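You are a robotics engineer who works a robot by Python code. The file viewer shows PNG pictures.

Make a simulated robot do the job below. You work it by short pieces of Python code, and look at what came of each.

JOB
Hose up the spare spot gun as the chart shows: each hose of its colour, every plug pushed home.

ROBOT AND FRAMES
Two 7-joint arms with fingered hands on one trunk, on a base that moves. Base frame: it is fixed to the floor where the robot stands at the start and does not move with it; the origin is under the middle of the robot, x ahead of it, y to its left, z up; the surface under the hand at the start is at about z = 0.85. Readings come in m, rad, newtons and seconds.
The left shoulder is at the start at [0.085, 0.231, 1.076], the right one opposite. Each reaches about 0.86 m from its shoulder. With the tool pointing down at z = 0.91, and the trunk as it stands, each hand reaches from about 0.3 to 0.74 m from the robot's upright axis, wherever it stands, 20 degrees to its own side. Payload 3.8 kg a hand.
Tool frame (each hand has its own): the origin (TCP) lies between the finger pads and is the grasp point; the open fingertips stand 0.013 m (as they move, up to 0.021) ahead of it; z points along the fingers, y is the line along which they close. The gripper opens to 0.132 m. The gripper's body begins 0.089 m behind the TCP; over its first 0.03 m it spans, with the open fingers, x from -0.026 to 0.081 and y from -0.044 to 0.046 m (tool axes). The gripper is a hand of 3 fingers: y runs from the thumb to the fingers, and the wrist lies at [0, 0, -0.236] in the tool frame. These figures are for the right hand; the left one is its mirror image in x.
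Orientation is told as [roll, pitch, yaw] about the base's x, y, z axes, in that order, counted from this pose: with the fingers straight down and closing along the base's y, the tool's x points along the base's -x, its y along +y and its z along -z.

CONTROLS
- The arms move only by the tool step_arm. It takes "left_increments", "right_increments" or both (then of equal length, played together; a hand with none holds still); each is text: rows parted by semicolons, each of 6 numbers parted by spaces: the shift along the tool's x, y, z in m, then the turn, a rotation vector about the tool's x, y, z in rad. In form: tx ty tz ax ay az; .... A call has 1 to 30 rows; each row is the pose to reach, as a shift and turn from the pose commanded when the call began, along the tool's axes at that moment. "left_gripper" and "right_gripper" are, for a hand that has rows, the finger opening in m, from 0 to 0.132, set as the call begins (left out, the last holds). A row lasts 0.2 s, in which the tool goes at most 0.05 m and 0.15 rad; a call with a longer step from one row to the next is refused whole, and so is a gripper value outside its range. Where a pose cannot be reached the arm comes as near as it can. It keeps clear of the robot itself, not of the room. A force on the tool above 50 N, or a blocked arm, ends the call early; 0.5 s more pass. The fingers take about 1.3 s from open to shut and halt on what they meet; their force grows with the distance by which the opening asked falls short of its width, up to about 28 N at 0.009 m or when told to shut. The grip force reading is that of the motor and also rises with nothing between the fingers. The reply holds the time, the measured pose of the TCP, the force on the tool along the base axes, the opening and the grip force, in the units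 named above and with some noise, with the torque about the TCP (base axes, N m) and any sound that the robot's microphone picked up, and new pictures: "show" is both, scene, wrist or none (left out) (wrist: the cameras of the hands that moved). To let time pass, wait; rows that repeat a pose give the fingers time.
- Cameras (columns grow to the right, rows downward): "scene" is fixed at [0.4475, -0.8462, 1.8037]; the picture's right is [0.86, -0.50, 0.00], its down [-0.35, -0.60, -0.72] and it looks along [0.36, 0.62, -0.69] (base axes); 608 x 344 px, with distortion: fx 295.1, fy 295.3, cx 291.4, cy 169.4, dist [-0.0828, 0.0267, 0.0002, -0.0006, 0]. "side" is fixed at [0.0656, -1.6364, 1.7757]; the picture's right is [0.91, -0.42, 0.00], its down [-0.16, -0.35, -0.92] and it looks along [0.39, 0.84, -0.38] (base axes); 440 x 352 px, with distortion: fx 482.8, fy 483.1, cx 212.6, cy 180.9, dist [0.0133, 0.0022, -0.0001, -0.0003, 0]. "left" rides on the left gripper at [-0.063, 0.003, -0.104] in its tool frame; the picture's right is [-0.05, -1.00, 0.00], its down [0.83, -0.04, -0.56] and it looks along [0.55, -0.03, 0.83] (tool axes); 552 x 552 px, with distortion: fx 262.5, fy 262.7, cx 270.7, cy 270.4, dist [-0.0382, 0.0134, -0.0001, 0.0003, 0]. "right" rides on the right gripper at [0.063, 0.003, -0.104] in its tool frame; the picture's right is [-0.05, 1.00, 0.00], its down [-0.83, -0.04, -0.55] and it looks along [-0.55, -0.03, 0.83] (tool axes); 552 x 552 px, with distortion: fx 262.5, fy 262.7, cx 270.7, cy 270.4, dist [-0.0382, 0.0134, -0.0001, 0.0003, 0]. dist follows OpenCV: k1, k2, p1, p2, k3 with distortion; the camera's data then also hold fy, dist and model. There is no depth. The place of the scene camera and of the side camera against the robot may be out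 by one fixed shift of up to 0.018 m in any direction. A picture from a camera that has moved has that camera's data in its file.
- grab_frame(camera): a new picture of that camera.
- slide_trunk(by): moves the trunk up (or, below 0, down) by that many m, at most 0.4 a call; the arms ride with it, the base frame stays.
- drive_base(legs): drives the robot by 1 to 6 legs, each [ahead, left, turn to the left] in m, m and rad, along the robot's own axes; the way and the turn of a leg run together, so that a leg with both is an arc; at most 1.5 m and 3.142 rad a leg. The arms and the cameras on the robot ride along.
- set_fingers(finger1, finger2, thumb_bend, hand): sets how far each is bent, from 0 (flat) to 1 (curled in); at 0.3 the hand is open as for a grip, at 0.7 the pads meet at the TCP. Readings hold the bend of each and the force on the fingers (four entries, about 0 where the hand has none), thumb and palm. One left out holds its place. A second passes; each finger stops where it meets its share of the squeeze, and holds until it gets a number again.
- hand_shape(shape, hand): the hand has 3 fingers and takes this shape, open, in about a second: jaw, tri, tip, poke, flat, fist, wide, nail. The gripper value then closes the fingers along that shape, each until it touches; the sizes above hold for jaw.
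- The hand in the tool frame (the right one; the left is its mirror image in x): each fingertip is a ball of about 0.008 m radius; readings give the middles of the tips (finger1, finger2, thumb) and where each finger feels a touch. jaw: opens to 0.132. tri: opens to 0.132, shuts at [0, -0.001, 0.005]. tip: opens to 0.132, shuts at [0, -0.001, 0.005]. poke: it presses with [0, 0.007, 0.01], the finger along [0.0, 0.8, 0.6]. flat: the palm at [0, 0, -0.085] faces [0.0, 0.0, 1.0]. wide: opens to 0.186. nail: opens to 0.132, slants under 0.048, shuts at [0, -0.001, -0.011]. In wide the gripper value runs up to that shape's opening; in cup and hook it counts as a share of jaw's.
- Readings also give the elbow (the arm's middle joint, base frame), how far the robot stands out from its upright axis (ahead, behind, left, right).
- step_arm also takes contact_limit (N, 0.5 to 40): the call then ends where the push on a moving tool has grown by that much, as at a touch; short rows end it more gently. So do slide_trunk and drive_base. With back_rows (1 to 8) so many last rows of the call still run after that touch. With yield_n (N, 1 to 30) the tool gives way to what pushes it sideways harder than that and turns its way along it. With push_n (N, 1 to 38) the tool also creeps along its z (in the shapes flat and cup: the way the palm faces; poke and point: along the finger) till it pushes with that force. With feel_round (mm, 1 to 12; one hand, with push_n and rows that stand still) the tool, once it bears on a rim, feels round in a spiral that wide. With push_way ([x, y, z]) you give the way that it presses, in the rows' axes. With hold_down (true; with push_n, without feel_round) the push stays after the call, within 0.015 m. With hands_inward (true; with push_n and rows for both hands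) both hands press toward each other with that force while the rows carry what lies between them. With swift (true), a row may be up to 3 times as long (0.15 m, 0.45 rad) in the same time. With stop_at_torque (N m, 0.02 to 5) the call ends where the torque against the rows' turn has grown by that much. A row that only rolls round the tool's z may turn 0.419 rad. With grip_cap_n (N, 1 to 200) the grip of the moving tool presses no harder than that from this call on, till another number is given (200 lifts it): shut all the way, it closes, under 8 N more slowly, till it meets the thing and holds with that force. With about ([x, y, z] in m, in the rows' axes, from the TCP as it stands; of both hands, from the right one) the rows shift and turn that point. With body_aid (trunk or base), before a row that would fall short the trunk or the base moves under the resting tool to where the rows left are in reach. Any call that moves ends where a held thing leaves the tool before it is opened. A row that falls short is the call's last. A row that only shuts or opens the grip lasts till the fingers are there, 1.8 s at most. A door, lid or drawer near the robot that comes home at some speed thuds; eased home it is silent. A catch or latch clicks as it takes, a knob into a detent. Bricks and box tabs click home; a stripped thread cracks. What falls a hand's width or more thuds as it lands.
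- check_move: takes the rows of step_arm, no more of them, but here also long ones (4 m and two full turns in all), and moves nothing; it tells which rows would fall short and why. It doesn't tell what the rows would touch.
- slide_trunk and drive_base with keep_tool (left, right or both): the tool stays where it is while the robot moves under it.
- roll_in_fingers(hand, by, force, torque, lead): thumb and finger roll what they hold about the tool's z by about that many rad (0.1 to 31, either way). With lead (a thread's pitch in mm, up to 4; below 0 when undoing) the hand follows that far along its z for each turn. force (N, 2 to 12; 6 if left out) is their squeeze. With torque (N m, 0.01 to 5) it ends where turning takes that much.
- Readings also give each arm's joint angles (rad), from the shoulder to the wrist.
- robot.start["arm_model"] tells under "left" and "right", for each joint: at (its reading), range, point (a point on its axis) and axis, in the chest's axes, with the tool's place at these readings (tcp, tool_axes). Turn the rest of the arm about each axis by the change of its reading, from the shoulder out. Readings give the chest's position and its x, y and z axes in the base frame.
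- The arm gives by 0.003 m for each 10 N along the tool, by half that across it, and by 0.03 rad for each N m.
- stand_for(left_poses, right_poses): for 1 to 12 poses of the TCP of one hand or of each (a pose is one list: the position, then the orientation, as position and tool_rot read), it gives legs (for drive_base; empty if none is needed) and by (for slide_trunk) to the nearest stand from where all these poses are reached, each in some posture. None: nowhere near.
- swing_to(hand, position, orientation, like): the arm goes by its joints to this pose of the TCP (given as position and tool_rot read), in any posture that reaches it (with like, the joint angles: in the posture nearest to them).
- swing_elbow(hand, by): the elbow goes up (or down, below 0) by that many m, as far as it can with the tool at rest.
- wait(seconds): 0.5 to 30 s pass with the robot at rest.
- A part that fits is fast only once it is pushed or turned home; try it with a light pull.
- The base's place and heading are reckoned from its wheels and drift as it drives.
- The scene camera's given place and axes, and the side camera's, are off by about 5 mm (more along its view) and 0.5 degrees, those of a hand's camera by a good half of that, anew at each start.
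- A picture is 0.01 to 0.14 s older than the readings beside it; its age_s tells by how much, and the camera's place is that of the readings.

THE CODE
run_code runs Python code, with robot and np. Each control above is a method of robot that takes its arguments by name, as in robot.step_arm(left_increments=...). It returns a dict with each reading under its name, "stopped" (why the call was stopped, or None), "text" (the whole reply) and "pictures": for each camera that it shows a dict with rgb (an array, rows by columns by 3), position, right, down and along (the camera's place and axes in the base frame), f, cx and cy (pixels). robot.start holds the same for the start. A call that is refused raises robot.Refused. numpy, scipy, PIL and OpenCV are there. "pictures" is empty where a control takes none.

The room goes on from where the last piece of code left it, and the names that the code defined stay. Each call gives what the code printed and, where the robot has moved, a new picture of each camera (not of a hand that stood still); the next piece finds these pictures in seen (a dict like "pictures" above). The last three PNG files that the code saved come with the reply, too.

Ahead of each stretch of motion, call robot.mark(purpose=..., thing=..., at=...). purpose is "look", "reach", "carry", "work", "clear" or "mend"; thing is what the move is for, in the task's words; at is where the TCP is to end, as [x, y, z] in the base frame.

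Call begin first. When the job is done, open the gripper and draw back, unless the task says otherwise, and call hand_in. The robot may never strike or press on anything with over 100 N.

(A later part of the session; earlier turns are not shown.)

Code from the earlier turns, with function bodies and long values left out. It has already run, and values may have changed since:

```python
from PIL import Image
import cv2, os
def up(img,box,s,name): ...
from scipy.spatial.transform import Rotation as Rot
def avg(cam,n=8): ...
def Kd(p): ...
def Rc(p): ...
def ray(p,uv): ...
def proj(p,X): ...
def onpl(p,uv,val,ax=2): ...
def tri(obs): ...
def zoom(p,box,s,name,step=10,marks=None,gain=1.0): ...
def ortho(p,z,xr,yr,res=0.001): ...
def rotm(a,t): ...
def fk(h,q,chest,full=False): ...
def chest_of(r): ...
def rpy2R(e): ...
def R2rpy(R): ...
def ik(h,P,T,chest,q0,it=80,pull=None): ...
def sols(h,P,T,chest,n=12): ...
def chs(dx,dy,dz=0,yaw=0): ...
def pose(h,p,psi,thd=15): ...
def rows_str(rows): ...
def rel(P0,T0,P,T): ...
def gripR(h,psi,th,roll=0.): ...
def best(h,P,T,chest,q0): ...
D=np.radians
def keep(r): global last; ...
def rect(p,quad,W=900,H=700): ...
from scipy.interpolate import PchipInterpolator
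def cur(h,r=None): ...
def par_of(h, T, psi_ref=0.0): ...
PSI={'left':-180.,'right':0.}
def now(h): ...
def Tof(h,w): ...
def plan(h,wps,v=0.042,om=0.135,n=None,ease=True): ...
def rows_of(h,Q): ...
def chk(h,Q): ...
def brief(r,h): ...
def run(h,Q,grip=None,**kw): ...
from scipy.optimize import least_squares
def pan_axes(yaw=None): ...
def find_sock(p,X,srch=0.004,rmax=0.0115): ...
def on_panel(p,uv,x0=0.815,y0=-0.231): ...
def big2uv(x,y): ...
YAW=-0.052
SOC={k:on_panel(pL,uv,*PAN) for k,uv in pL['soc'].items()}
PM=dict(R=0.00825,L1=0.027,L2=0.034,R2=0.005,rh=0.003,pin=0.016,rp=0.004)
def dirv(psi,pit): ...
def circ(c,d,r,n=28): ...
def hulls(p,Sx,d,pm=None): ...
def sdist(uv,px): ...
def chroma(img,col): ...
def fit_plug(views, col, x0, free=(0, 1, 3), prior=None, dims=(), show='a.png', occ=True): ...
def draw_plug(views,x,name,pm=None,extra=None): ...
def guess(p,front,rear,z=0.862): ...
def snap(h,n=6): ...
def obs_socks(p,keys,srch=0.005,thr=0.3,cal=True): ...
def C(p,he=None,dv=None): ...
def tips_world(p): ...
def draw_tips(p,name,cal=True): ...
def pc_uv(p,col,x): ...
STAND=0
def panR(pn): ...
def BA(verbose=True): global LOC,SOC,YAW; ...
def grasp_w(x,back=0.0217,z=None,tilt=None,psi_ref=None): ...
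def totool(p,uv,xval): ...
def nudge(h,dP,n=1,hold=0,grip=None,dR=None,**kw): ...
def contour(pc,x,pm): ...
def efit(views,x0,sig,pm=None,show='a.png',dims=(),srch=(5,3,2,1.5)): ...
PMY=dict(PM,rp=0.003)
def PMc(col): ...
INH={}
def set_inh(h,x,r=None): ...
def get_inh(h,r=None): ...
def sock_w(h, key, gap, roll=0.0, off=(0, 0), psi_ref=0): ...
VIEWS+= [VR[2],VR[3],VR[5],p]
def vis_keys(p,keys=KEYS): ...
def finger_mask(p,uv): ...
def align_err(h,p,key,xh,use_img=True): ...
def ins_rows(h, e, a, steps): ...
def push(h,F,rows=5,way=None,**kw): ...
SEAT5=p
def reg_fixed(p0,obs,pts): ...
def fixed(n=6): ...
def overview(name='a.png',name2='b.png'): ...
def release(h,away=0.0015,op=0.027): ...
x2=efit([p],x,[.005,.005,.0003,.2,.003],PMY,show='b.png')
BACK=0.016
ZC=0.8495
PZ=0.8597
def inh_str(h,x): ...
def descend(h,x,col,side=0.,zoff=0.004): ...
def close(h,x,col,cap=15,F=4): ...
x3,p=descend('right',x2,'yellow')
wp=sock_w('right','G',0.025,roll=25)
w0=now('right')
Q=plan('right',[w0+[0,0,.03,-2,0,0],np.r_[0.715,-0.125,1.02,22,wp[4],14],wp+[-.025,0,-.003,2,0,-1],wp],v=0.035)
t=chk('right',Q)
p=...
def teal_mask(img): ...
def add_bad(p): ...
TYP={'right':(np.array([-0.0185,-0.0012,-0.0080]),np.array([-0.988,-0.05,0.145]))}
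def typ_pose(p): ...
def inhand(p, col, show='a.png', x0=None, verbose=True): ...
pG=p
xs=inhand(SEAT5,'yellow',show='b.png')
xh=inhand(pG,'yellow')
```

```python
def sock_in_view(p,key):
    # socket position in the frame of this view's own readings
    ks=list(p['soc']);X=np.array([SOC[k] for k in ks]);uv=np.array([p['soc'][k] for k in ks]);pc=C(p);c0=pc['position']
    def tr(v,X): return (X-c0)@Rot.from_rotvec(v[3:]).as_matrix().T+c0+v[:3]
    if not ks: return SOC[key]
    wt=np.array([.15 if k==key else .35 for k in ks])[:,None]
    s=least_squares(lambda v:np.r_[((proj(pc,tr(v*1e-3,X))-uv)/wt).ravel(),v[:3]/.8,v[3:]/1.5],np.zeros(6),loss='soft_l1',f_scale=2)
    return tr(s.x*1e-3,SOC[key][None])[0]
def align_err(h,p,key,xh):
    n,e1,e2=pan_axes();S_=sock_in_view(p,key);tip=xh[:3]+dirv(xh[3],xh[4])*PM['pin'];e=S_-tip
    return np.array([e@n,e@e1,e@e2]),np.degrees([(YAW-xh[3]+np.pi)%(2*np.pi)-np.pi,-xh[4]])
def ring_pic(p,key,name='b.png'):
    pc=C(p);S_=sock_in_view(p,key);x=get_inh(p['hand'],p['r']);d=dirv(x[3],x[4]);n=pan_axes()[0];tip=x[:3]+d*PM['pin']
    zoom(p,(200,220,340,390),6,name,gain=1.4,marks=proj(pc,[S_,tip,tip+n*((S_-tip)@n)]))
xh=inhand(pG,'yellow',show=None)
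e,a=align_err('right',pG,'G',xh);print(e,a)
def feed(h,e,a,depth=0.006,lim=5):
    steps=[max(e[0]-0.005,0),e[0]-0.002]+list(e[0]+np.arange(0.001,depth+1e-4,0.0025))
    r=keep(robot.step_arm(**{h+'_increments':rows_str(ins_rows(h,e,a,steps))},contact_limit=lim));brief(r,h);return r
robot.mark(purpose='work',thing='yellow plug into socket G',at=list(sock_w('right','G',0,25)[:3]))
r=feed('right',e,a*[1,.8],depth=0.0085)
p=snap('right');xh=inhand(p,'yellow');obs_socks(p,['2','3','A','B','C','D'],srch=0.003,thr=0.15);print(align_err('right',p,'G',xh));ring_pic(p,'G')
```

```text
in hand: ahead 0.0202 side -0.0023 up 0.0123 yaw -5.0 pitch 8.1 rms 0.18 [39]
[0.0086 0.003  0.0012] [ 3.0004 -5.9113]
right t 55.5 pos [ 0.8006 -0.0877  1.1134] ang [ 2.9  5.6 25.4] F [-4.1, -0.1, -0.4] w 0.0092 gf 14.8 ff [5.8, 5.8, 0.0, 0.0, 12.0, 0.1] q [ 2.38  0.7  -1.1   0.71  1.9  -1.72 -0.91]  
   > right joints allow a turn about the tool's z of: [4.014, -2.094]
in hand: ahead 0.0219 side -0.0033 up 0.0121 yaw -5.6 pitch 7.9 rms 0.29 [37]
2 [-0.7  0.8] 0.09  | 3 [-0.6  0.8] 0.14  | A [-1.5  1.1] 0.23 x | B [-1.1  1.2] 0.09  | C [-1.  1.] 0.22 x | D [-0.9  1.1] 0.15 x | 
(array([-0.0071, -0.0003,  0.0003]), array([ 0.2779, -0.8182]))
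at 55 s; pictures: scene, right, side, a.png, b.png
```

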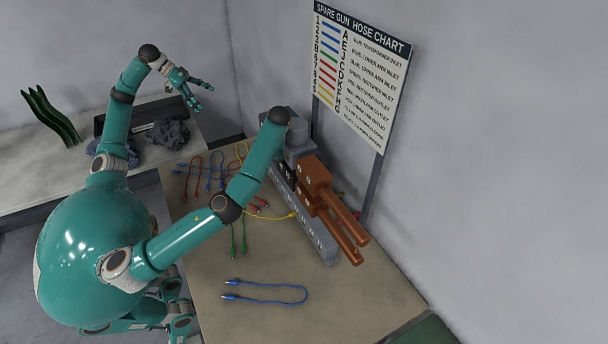

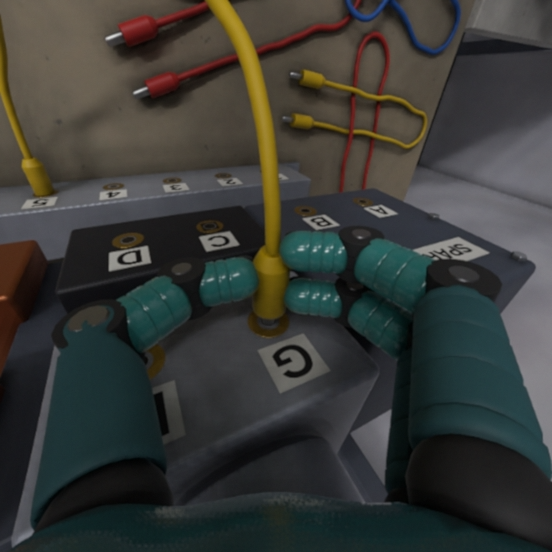

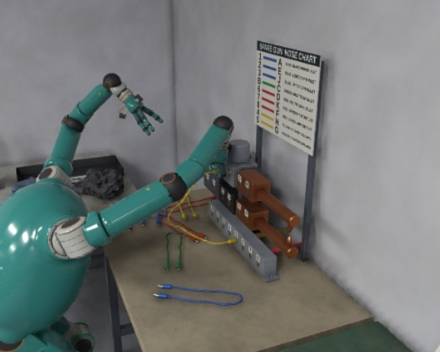

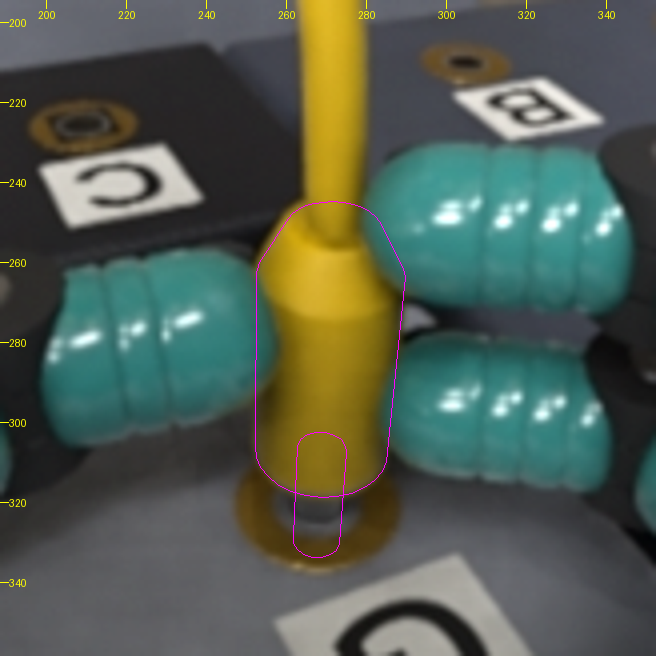

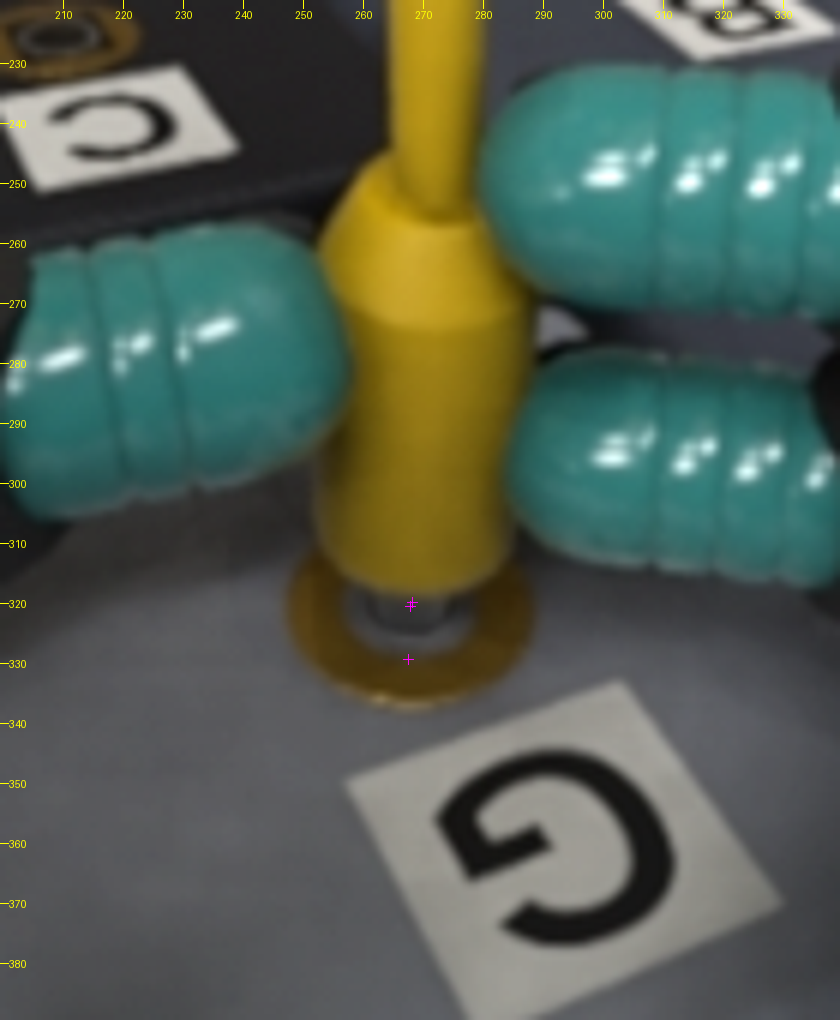

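```python
r=push('right',20,9);print(r['right_mean force'],r['right_wrist_torque'],r['right_touch'])
p=snap('right');xh=inhand(p,'yellow',show=None);obs_socks(p,['2','3','A','B','C','D'],srch=0.003,thr=0.15);print(align_err('right',p,'G',xh));ring_pic(p,'G')
```

```text
right t 57.6 pos [ 0.8132 -0.0881  1.1144] ang [ 3.   5.4 25.4] F [-16.7, -0.5, -4.2] w 0.0081 gf 14.9 ff [7.4, 5.2, 0.0, 0.0, 14.7, 0.0] q [ 2.41  0.62 -1.11  0.53  1.88 -1.75 -1.01]  
   > right joints allow a turn about the tool's z of: [4.014, -1.92]
   > heard: snap
[-11.5, -0.75, -2.4] [0.04, -0.14, -0.11] [[0.0095, 0.0048, -0.0086], [-0.0111, 0.0045, -0.0102], [-0.0011, -0.0083, -0.0098]]
in hand: ahead 0.0173 side -0.0005 up 0.0112 yaw -2.0 pitch 9.2 rms 0.24 [28]
2 [-0.4 -1. ] 0.09  | 3 [-0.4 -1.2] 0.12  | A [-0.7 -1.1] 0.16 x | B [-0.4 -1.3] 0.2 x | C [-0.5 -1.6] 0.3 x | D [-0.6 -1.8] 0.19 x | 
(array([-0.0165, -0.0032, -0.0023]), array([-2.6476, -3.2692]))
at 58 s; pictures: scene, right, side, b.png
```

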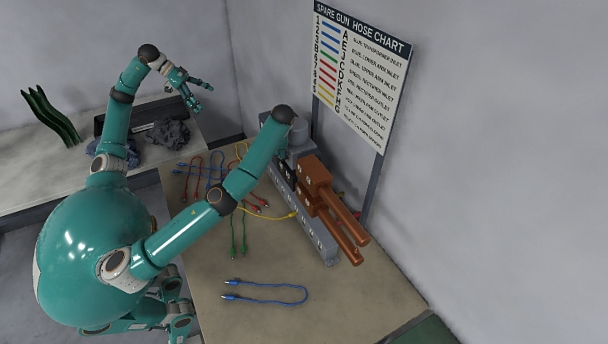

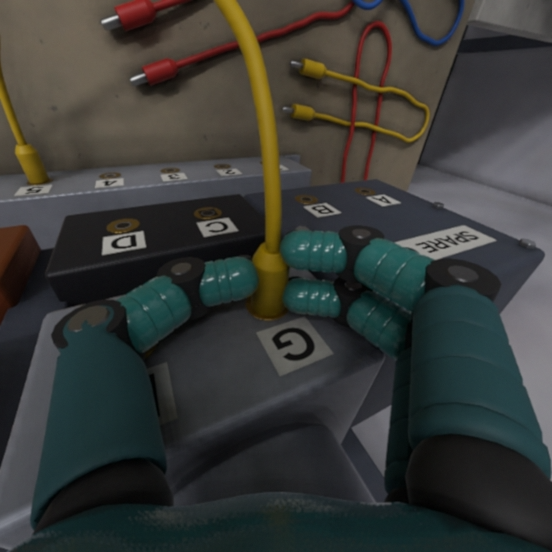

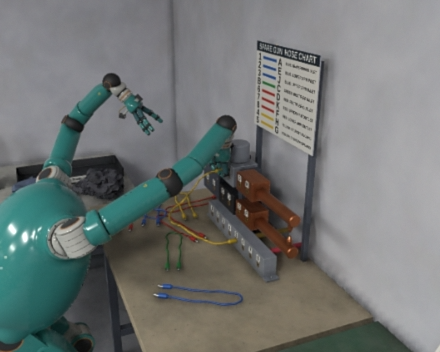

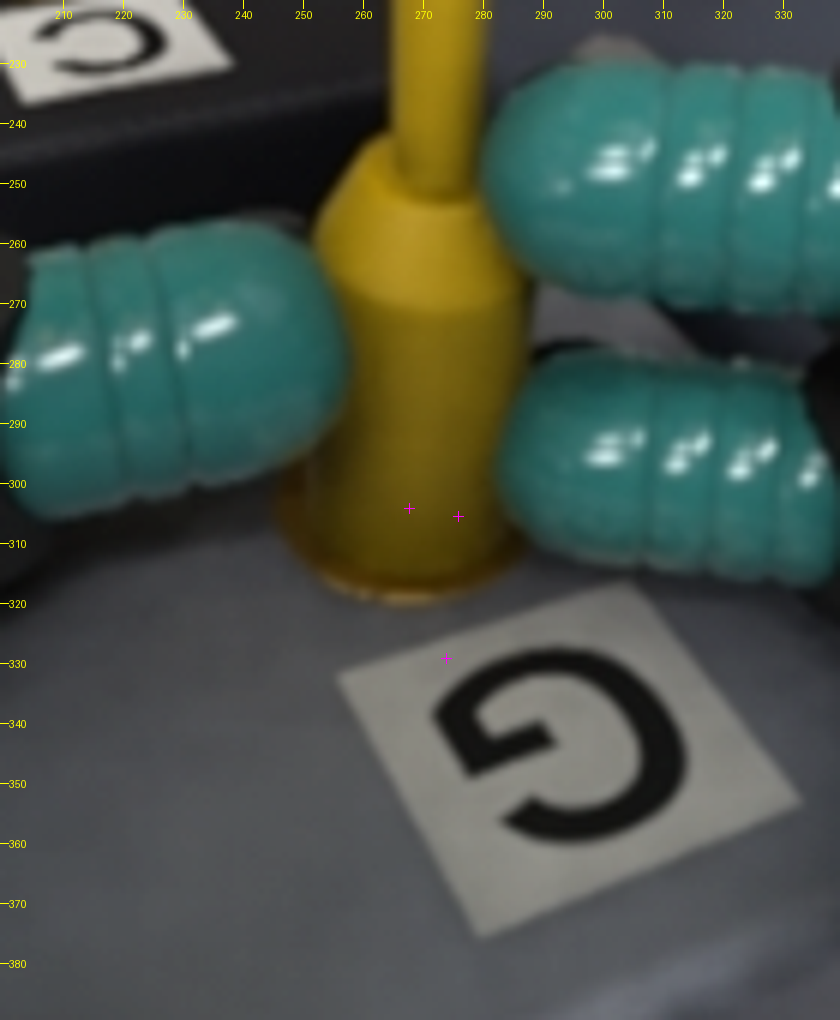

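```python
def seat_pic(p,key,col,name,gap=0.0):
    S_=sock_in_view(p,key);x=np.r_[S_-pan_axes()[0]*gap,YAW,0]
    y=efit([p],x,[.004,.0007,.0007,.02,.02],PMc(col),show=name,srch=(3,2,1.5));print(key,'gap %.4f'%((S_-y[:3])@pan_axes()[0]),efit.rms,efit.n);return y
seat_pic(p,'5','yellow','a.png');zoom(p,(5,135,75,205),12,'c.png',gain=1.6)
def tug(h,d=0.0052):
    r=nudge(h,-pan_axes()[0]*d,n=2,hold=1,contact_limit=28);return r
r=tug('right',0.004)
p=snap('right');ring_pic(p,'G')
```

```text
5 gap -0.0006 0.3143430163202107 [65]
right t 58.3 pos [ 0.8127 -0.0882  1.1143] ang [ 2.9  5.5 25.2] F [-5.5, -0.7, -1.8] w 0.0079 gf 15.0 ff [5.9, 6.1, 0.0, 0.1, 13.1, 0.0] q [ 2.4   0.64 -1.1   0.58  1.88 -1.74 -0.98]  
   > right joints allow a turn about the tool's z of: [4.014, -1.92]
at 58 s; pictures: scene, side, a.png, c.png, b.png
```

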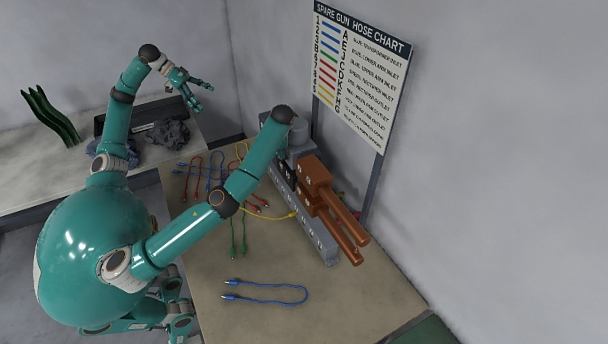

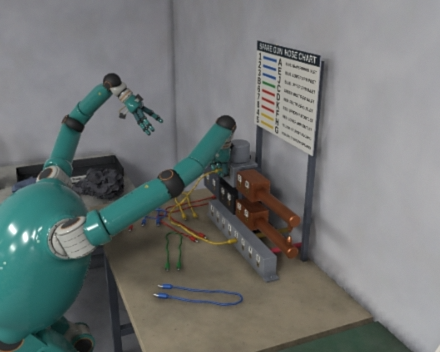

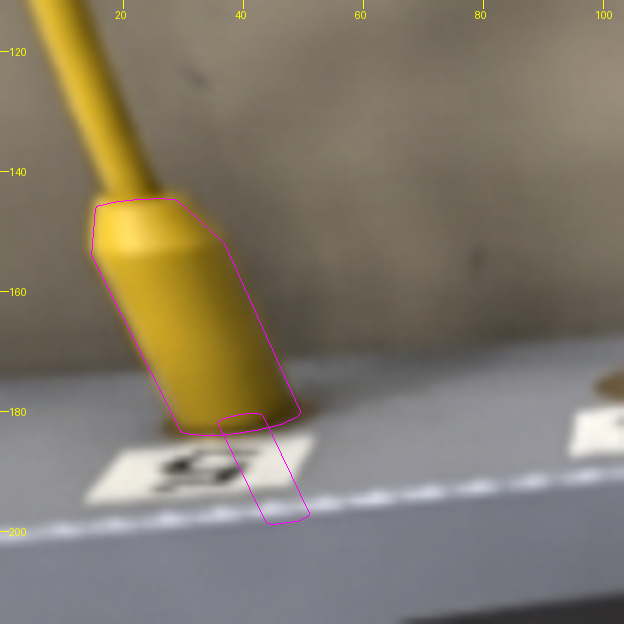

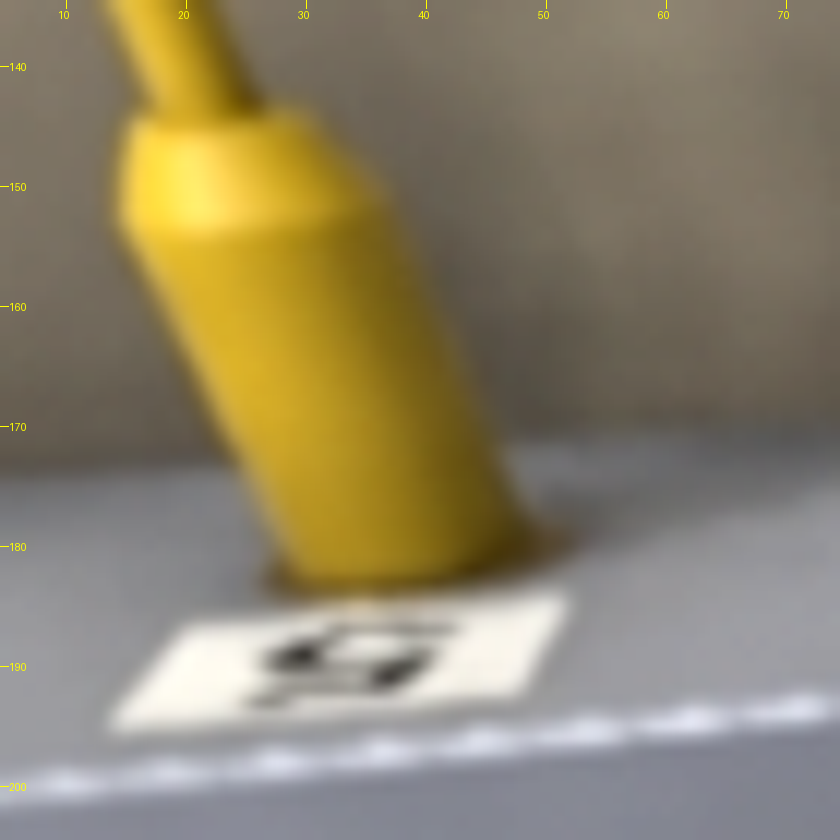

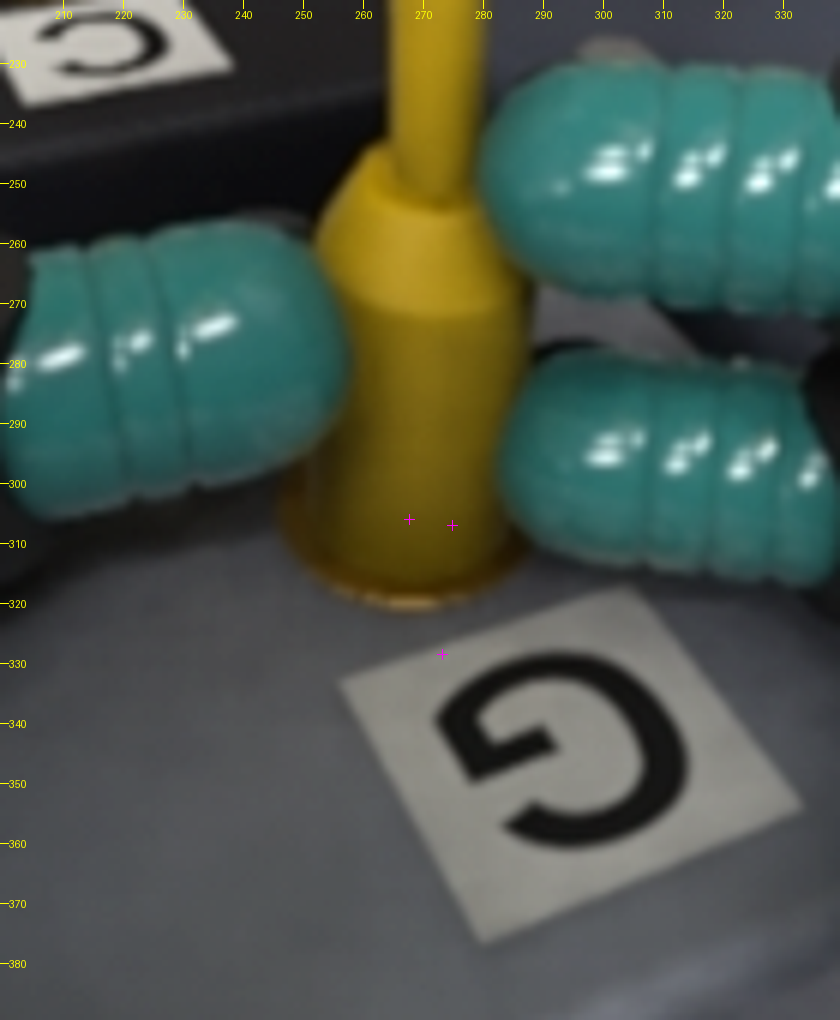

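```python
r=nudge('right',-pan_axes()[0]*0.0033,n=1,hold=1)
p=snap('right');zoom(p,(200,220,340,390),6,'b.png',gain=1.4)
q=dict(C(pG));q['rgb']=np.clip(pG['rgb']*1.3,0,255).astype(np.uint8);ortho(q,0.856,(0.62,0.92),(-0.17,0.40),res=0.0005).save('c.png')
zoom(p,(270,0,460,190),6,'a.png',gain=1.4)
```

```text
right t 58.8 pos [ 0.8124 -0.0891  1.1129] ang [ 2.9  5.6 25.4] F [3.2, 0.9, -1.1] w 0.0078 gf 14.7 ff [4.7, 7.2, 0.0, 0.0, 11.7, 0.0] q [ 2.39  0.66 -1.1   0.61  1.88 -1.74 -0.96]  
   > right joints allow a turn about the tool's z of: [4.014, -1.92]
at 59 s; pictures: scene, side, b.png, c.png, a.png
```

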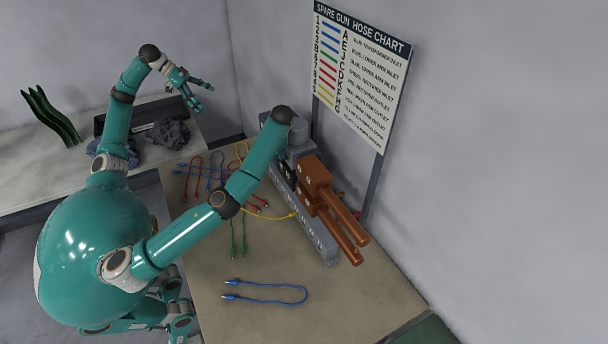

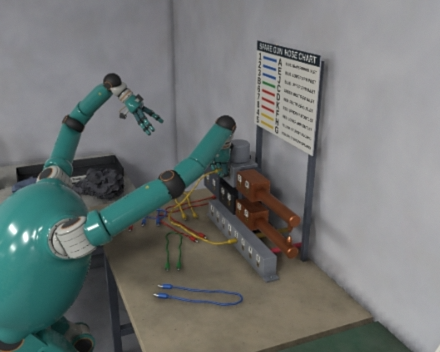

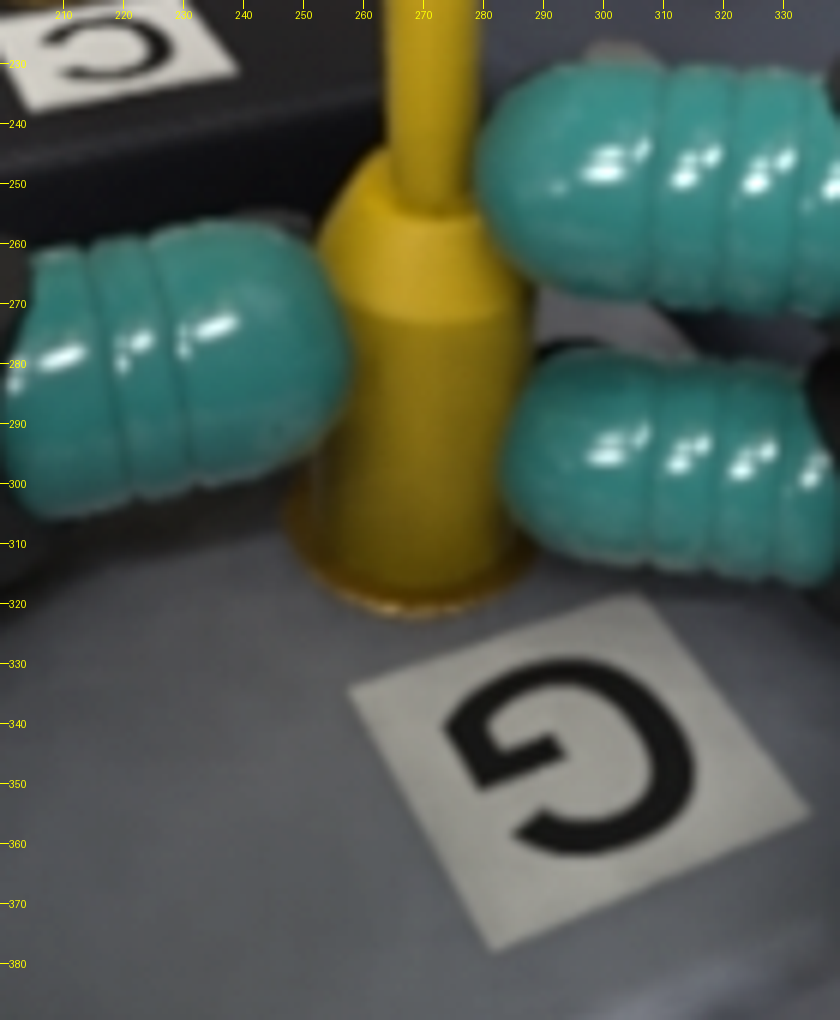

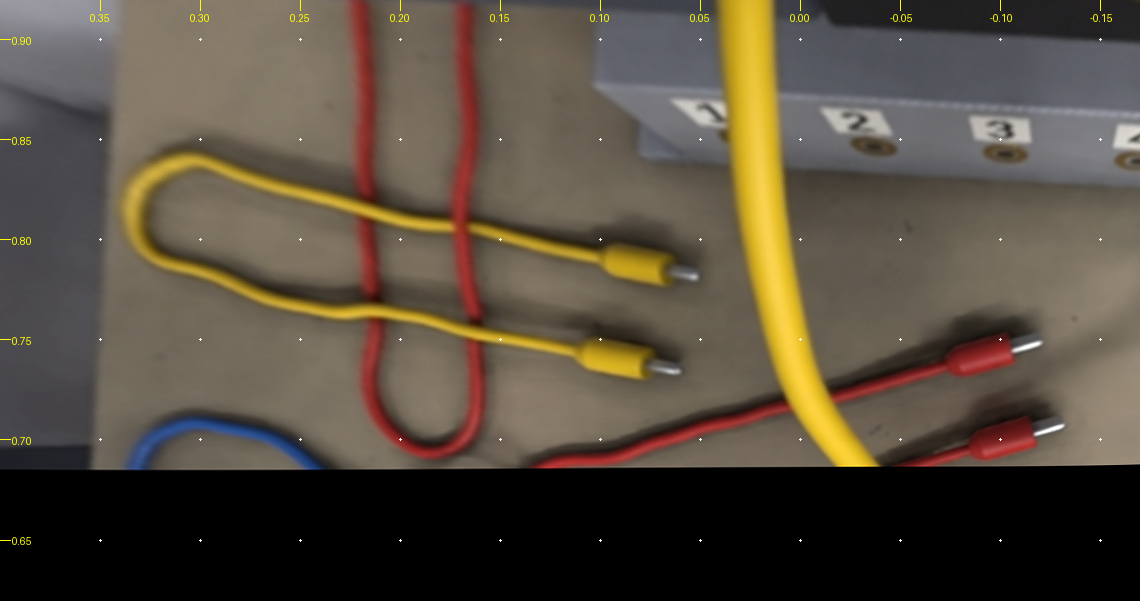

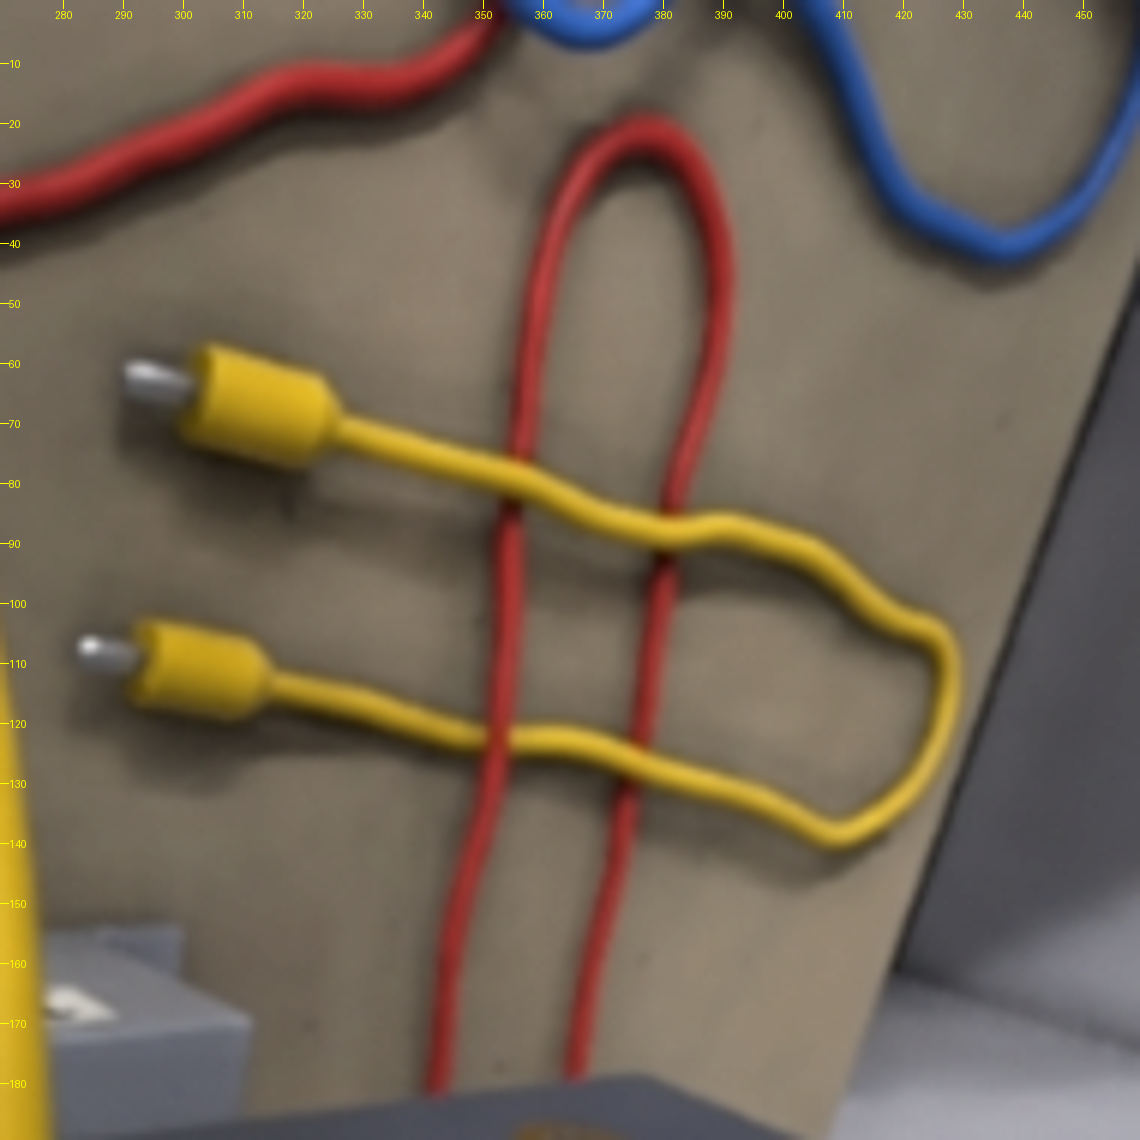

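```python
pl2=snap('left');a,b=fixed(10)
zoom(pl2,(0,0,330,280),4,'a.png',step=20,gain=1.4)
zoom(a,(215,120,315,240),9,'b.png',gain=1.4);zoom(b,(160,150,250,260),10,'c.png',gain=1.3)
```

```text
at 59 s; pictures: a.png, b.png, c.png
```

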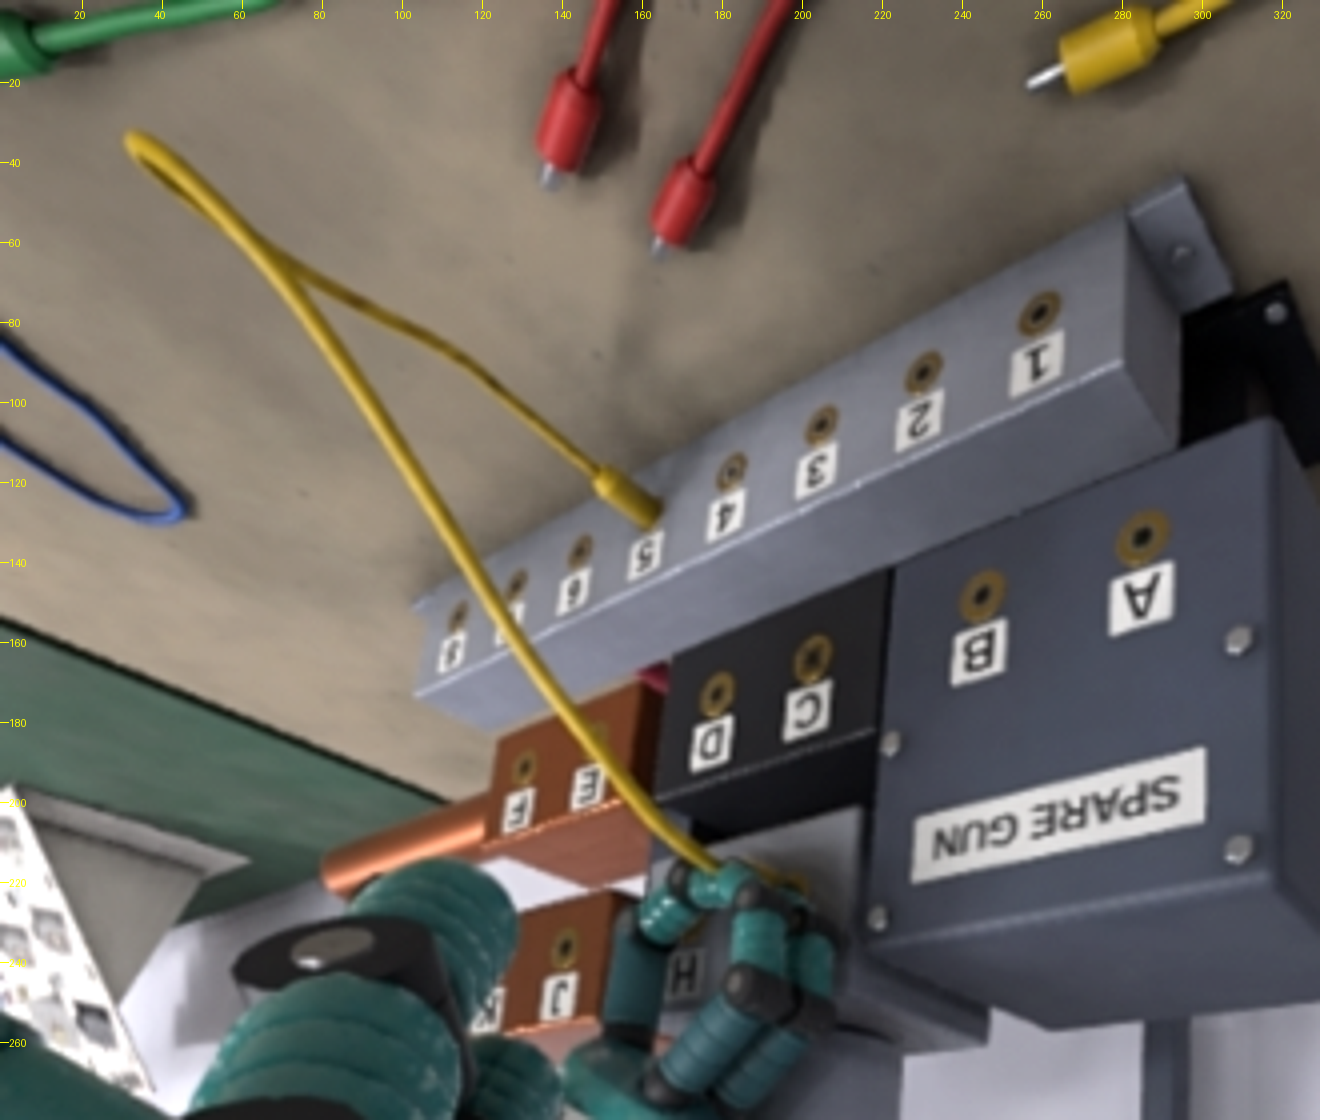

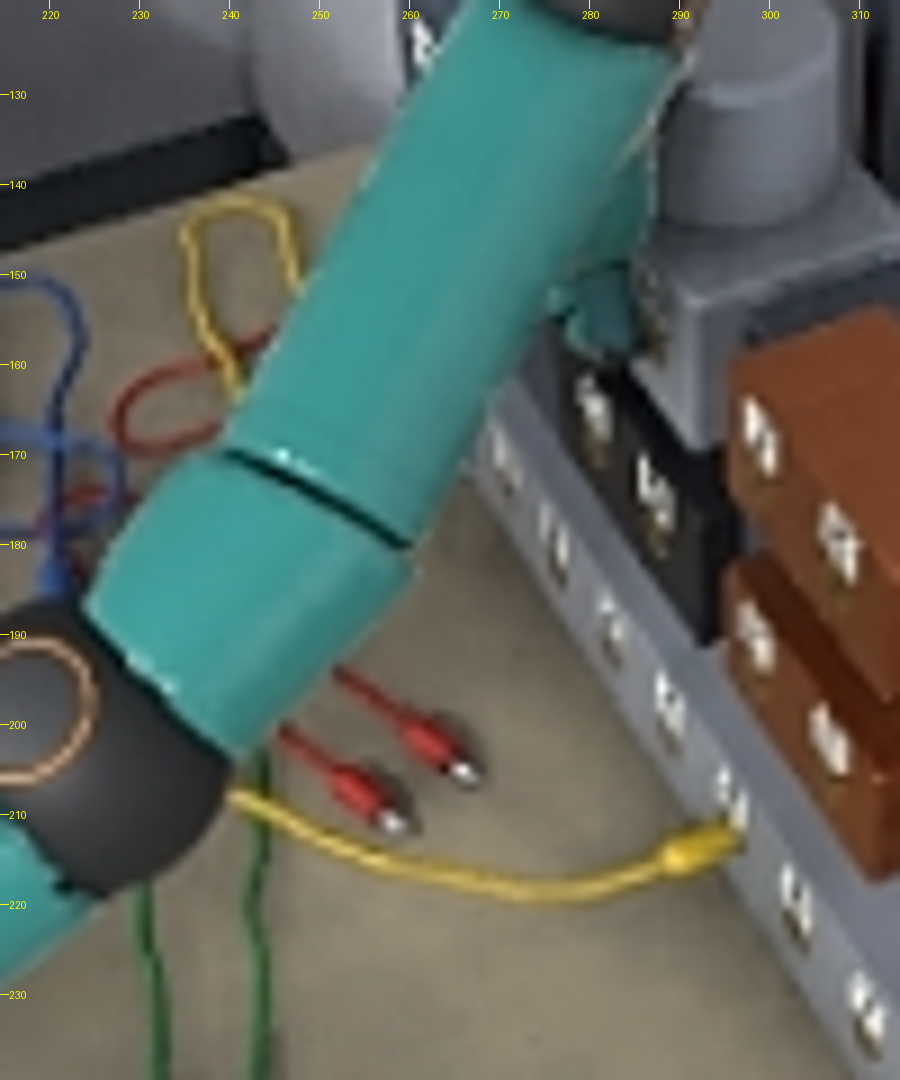

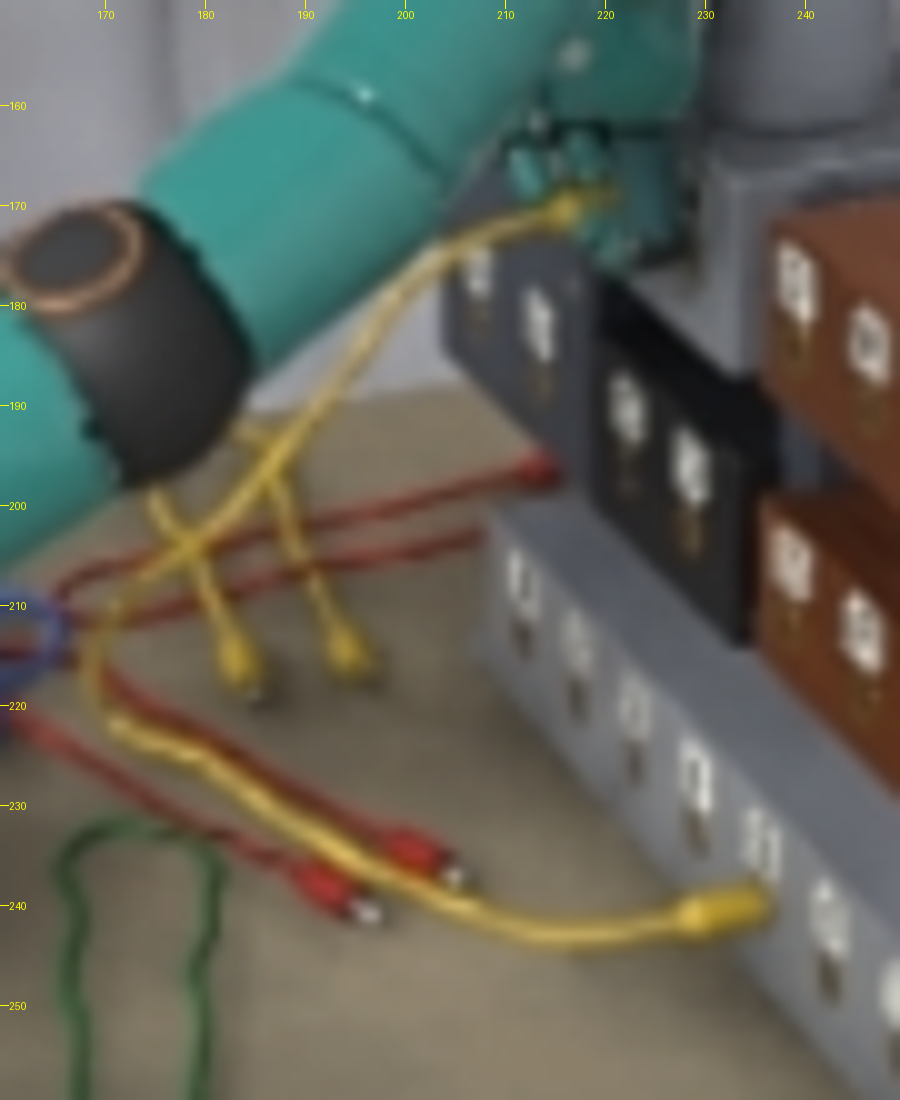

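```python
apex,e=tri([(C(pl2),(33.5,35)),(b,(168.5,215))]);print(apex,e)
from scipy.interpolate import CubicSpline
def arc_model(k1,k2,apex=None,L=0.50):
    n,_,_=pan_axes();A_,B_=SOC[k1]-n*.032,SOC[k2]-n*.032
    if apex is None:
        s=np.linalg.norm(A_-B_);out=np.sqrt(max(.24**2-(max(s-.06,0)/2)**2,.01))-.01
        apex=(A_+B_)/2-n*out-[0,0,.025];apex[2]=max(apex[2],.86)
    u=(B_-A_)/np.linalg.norm(B_-A_)
    P=np.array([A_,A_-n*.04,apex+n*.028-u*.03,apex,apex+n*.028+u*.03,B_-n*.04,B_])
    t=np.r_[0,np.cumsum(np.linalg.norm(np.diff(P,axis=0),axis=1))]
    return PchipInterpolator(t,P)(np.linspace(0,t[-1],60))
ARCS={'5G':arc_model('5','G',apex)};print(arc_model('5','G')[30],np.linalg.norm(np.diff(ARCS['5G'],axis=0),axis=1).sum())
zoom(pl2,(0,0,330,280),3,'a.png',step=20,gain=1.4,marks=proj(C(pl2),ARCS['5G']));zoom(b,(160,150,250,260),8,'b.png',gain=1.3,marks=proj(b,ARCS['5G']))
def hand_caps(h,P,T,op=0.012):
    m=np.array([1 if h=='right' else -1,1,1]);o=op/2+.008;L=[]
    for x,s in ((.012,1),(-.012,1),(0,-1)):
        tip,dip,pip,base=[x,s*o,-.011],[x,s*(o+.023),-.019],[x,s*(o*.6+.046),-.047],[x,s*.034,-.095]
        L+=[('tip',tip,dip,.009),('mid',dip,pip,.0105),('prox',pip,base,.012)]
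    L+=[('palm',[0,-.02,-.1],[0,.02,-.1],.027),('palm',[0,-.02,-.125],[0,.02,-.125],.027),('wrist',[0,0,-.165],[0,0,-.236],.04),('cam',[.064,0,-.107],[.064,0,-.11],.02),('camarm',[.02,0,-.12],[.06,0,-.115],.008)]
    return [(nm,P+T@(np.array(a_)*m),P+T@(np.array(b_)*m),r_) for nm,a_,b_,r_ in L]
def segd(X,a,b):
    v=b-a;t=np.clip((X-a)@v/(v@v),0,1);return np.linalg.norm(X-a-t[:,None]*v,axis=1)
DONE=['5','G']
def clear(h,w,q=None,op=0.012,skip=()):
    P,T=np.array(w[:3]),Tof(h,w);caps=hand_caps(h,P,T,op);n=pan_axes()[0];out={}
    if q is not None:
        pts=fk(h,q,chest_of(last),True)[2];caps+=[('fore',pts[3],pts[5],.042),('upper',pts[2],pts[3],.05)]
    for k,X in ARCS.items():
        out[k]=min((segd(X,a_,b_).min()-r_-.003,nm) for nm,a_,b_,r_ in caps)
    for k in DONE:
        if k in skip: continue
        X=SOC[k]-np.outer(np.linspace(.003,.027,5),n);out['p'+k]=min((segd(X,a_,b_).min()-r_-.008,nm) for nm,a_,b_,r_ in caps)
    pd=[]
    for nm,a_,b_,r_ in caps:
        for X in (a_,b_):
            if X[2]-r_<1.165 and -.46<X[1]+r_ and X[1]-r_<.125: pd.append(((SOC['5']-X)@n-r_,nm))
    if pd: out['panel']=min(pd)
    return out
def follow(h,Q,op=0.012,q=None,skip=(),thr=0.012,each=False):
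    q=np.array(last[h+'_joint angles']) if q is None else q;c=chest_of(last);worst={}
    for i,w in enumerate(Q):
        q,e=ik(h,w[:3],Tof(h,w),c,q,it=20);o=clear(h,w,q,op,skip)
        if each: print(i,w.round(3),{k:(round(v[0],3),v[1]) for k,v in o.items() if v[0]<thr})
        for k,v in o.items():
            if v[0]<worst.get(k,(9,))[0]: worst[k]=(round(float(v[0]),3),v[1],i)
    print('closest:',{k:v for k,v in worst.items() if v[0]<thr},'q',q.round(2),'ik err %.4f'%e);return q
gR1f=efit([pl2,pG],guess(C(pl2),(139,39),(145,18),PZ),[.006,.006,.0003,.2,.003],PM,show='c.png')
gR1b=efit([pl2,pG],guess(C(pl2),(167,58),(174,40),PZ),[.006,.006,.0003,.2,.003],PM,show=None);print(gR1f,gR1b)
for g in (gR1f,gR1b):
    w=grasp_w(g,back=BACK,z=ZC);q,e=best('right',w[:3],Tof('right',w),chest_of(last),[2.3,.6,-1.5,1.2,1.8,-1.5,.8]);print(w,q,clear('right',w,q,0.027),fk('right',q,chest_of(last),True)[2][3])
```

```text
[ 0.6006 -0.1058  0.9852] [array([3.3, 3.7]), array([-0.8,  0.3])]
[ 0.5986 -0.1392  0.9902] 0.5181607319857507
[ 0.7048 -0.1163  0.8568 -1.2792  0.0002] [ 0.7461 -0.1054  0.8572 -1.2946  0.0002]
[  0.7002  -0.101    0.8495 -73.2935  10.       0.    ] [ 2.243   0.7244 -1.6096  1.521   1.7259 -1.5105  0.9567] {'5G': (np.float64(-0.02955642492701302), 'fore'), 'p5': (np.float64(0.11869042007729638), 'mid'), 'pG': (np.float64(0.07693955464274746), 'fore'), 'panel': (np.float64(0.06282660712997826), 'prox')} [ 0.5646 -0.3288  1.1348]
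[  0.7417  -0.09     0.8495 -74.1756  10.       0.    ] [ 2.2323  0.6268 -1.6107  1.2801  1.7299 -1.5287  0.8294] {'5G': (np.float64(-0.0417763083005625), 'fore'), 'p5': (np.float64(0.11761605350434201), 'tip'), 'pG': (np.float64(0.04427779129650364), 'fore'), 'panel': (np.float64(0.021767121285637524), 'prox')} [ 0.5695 -0.2991  1.1247]
at 59 s; pictures: a.png, b.png, c.png
```

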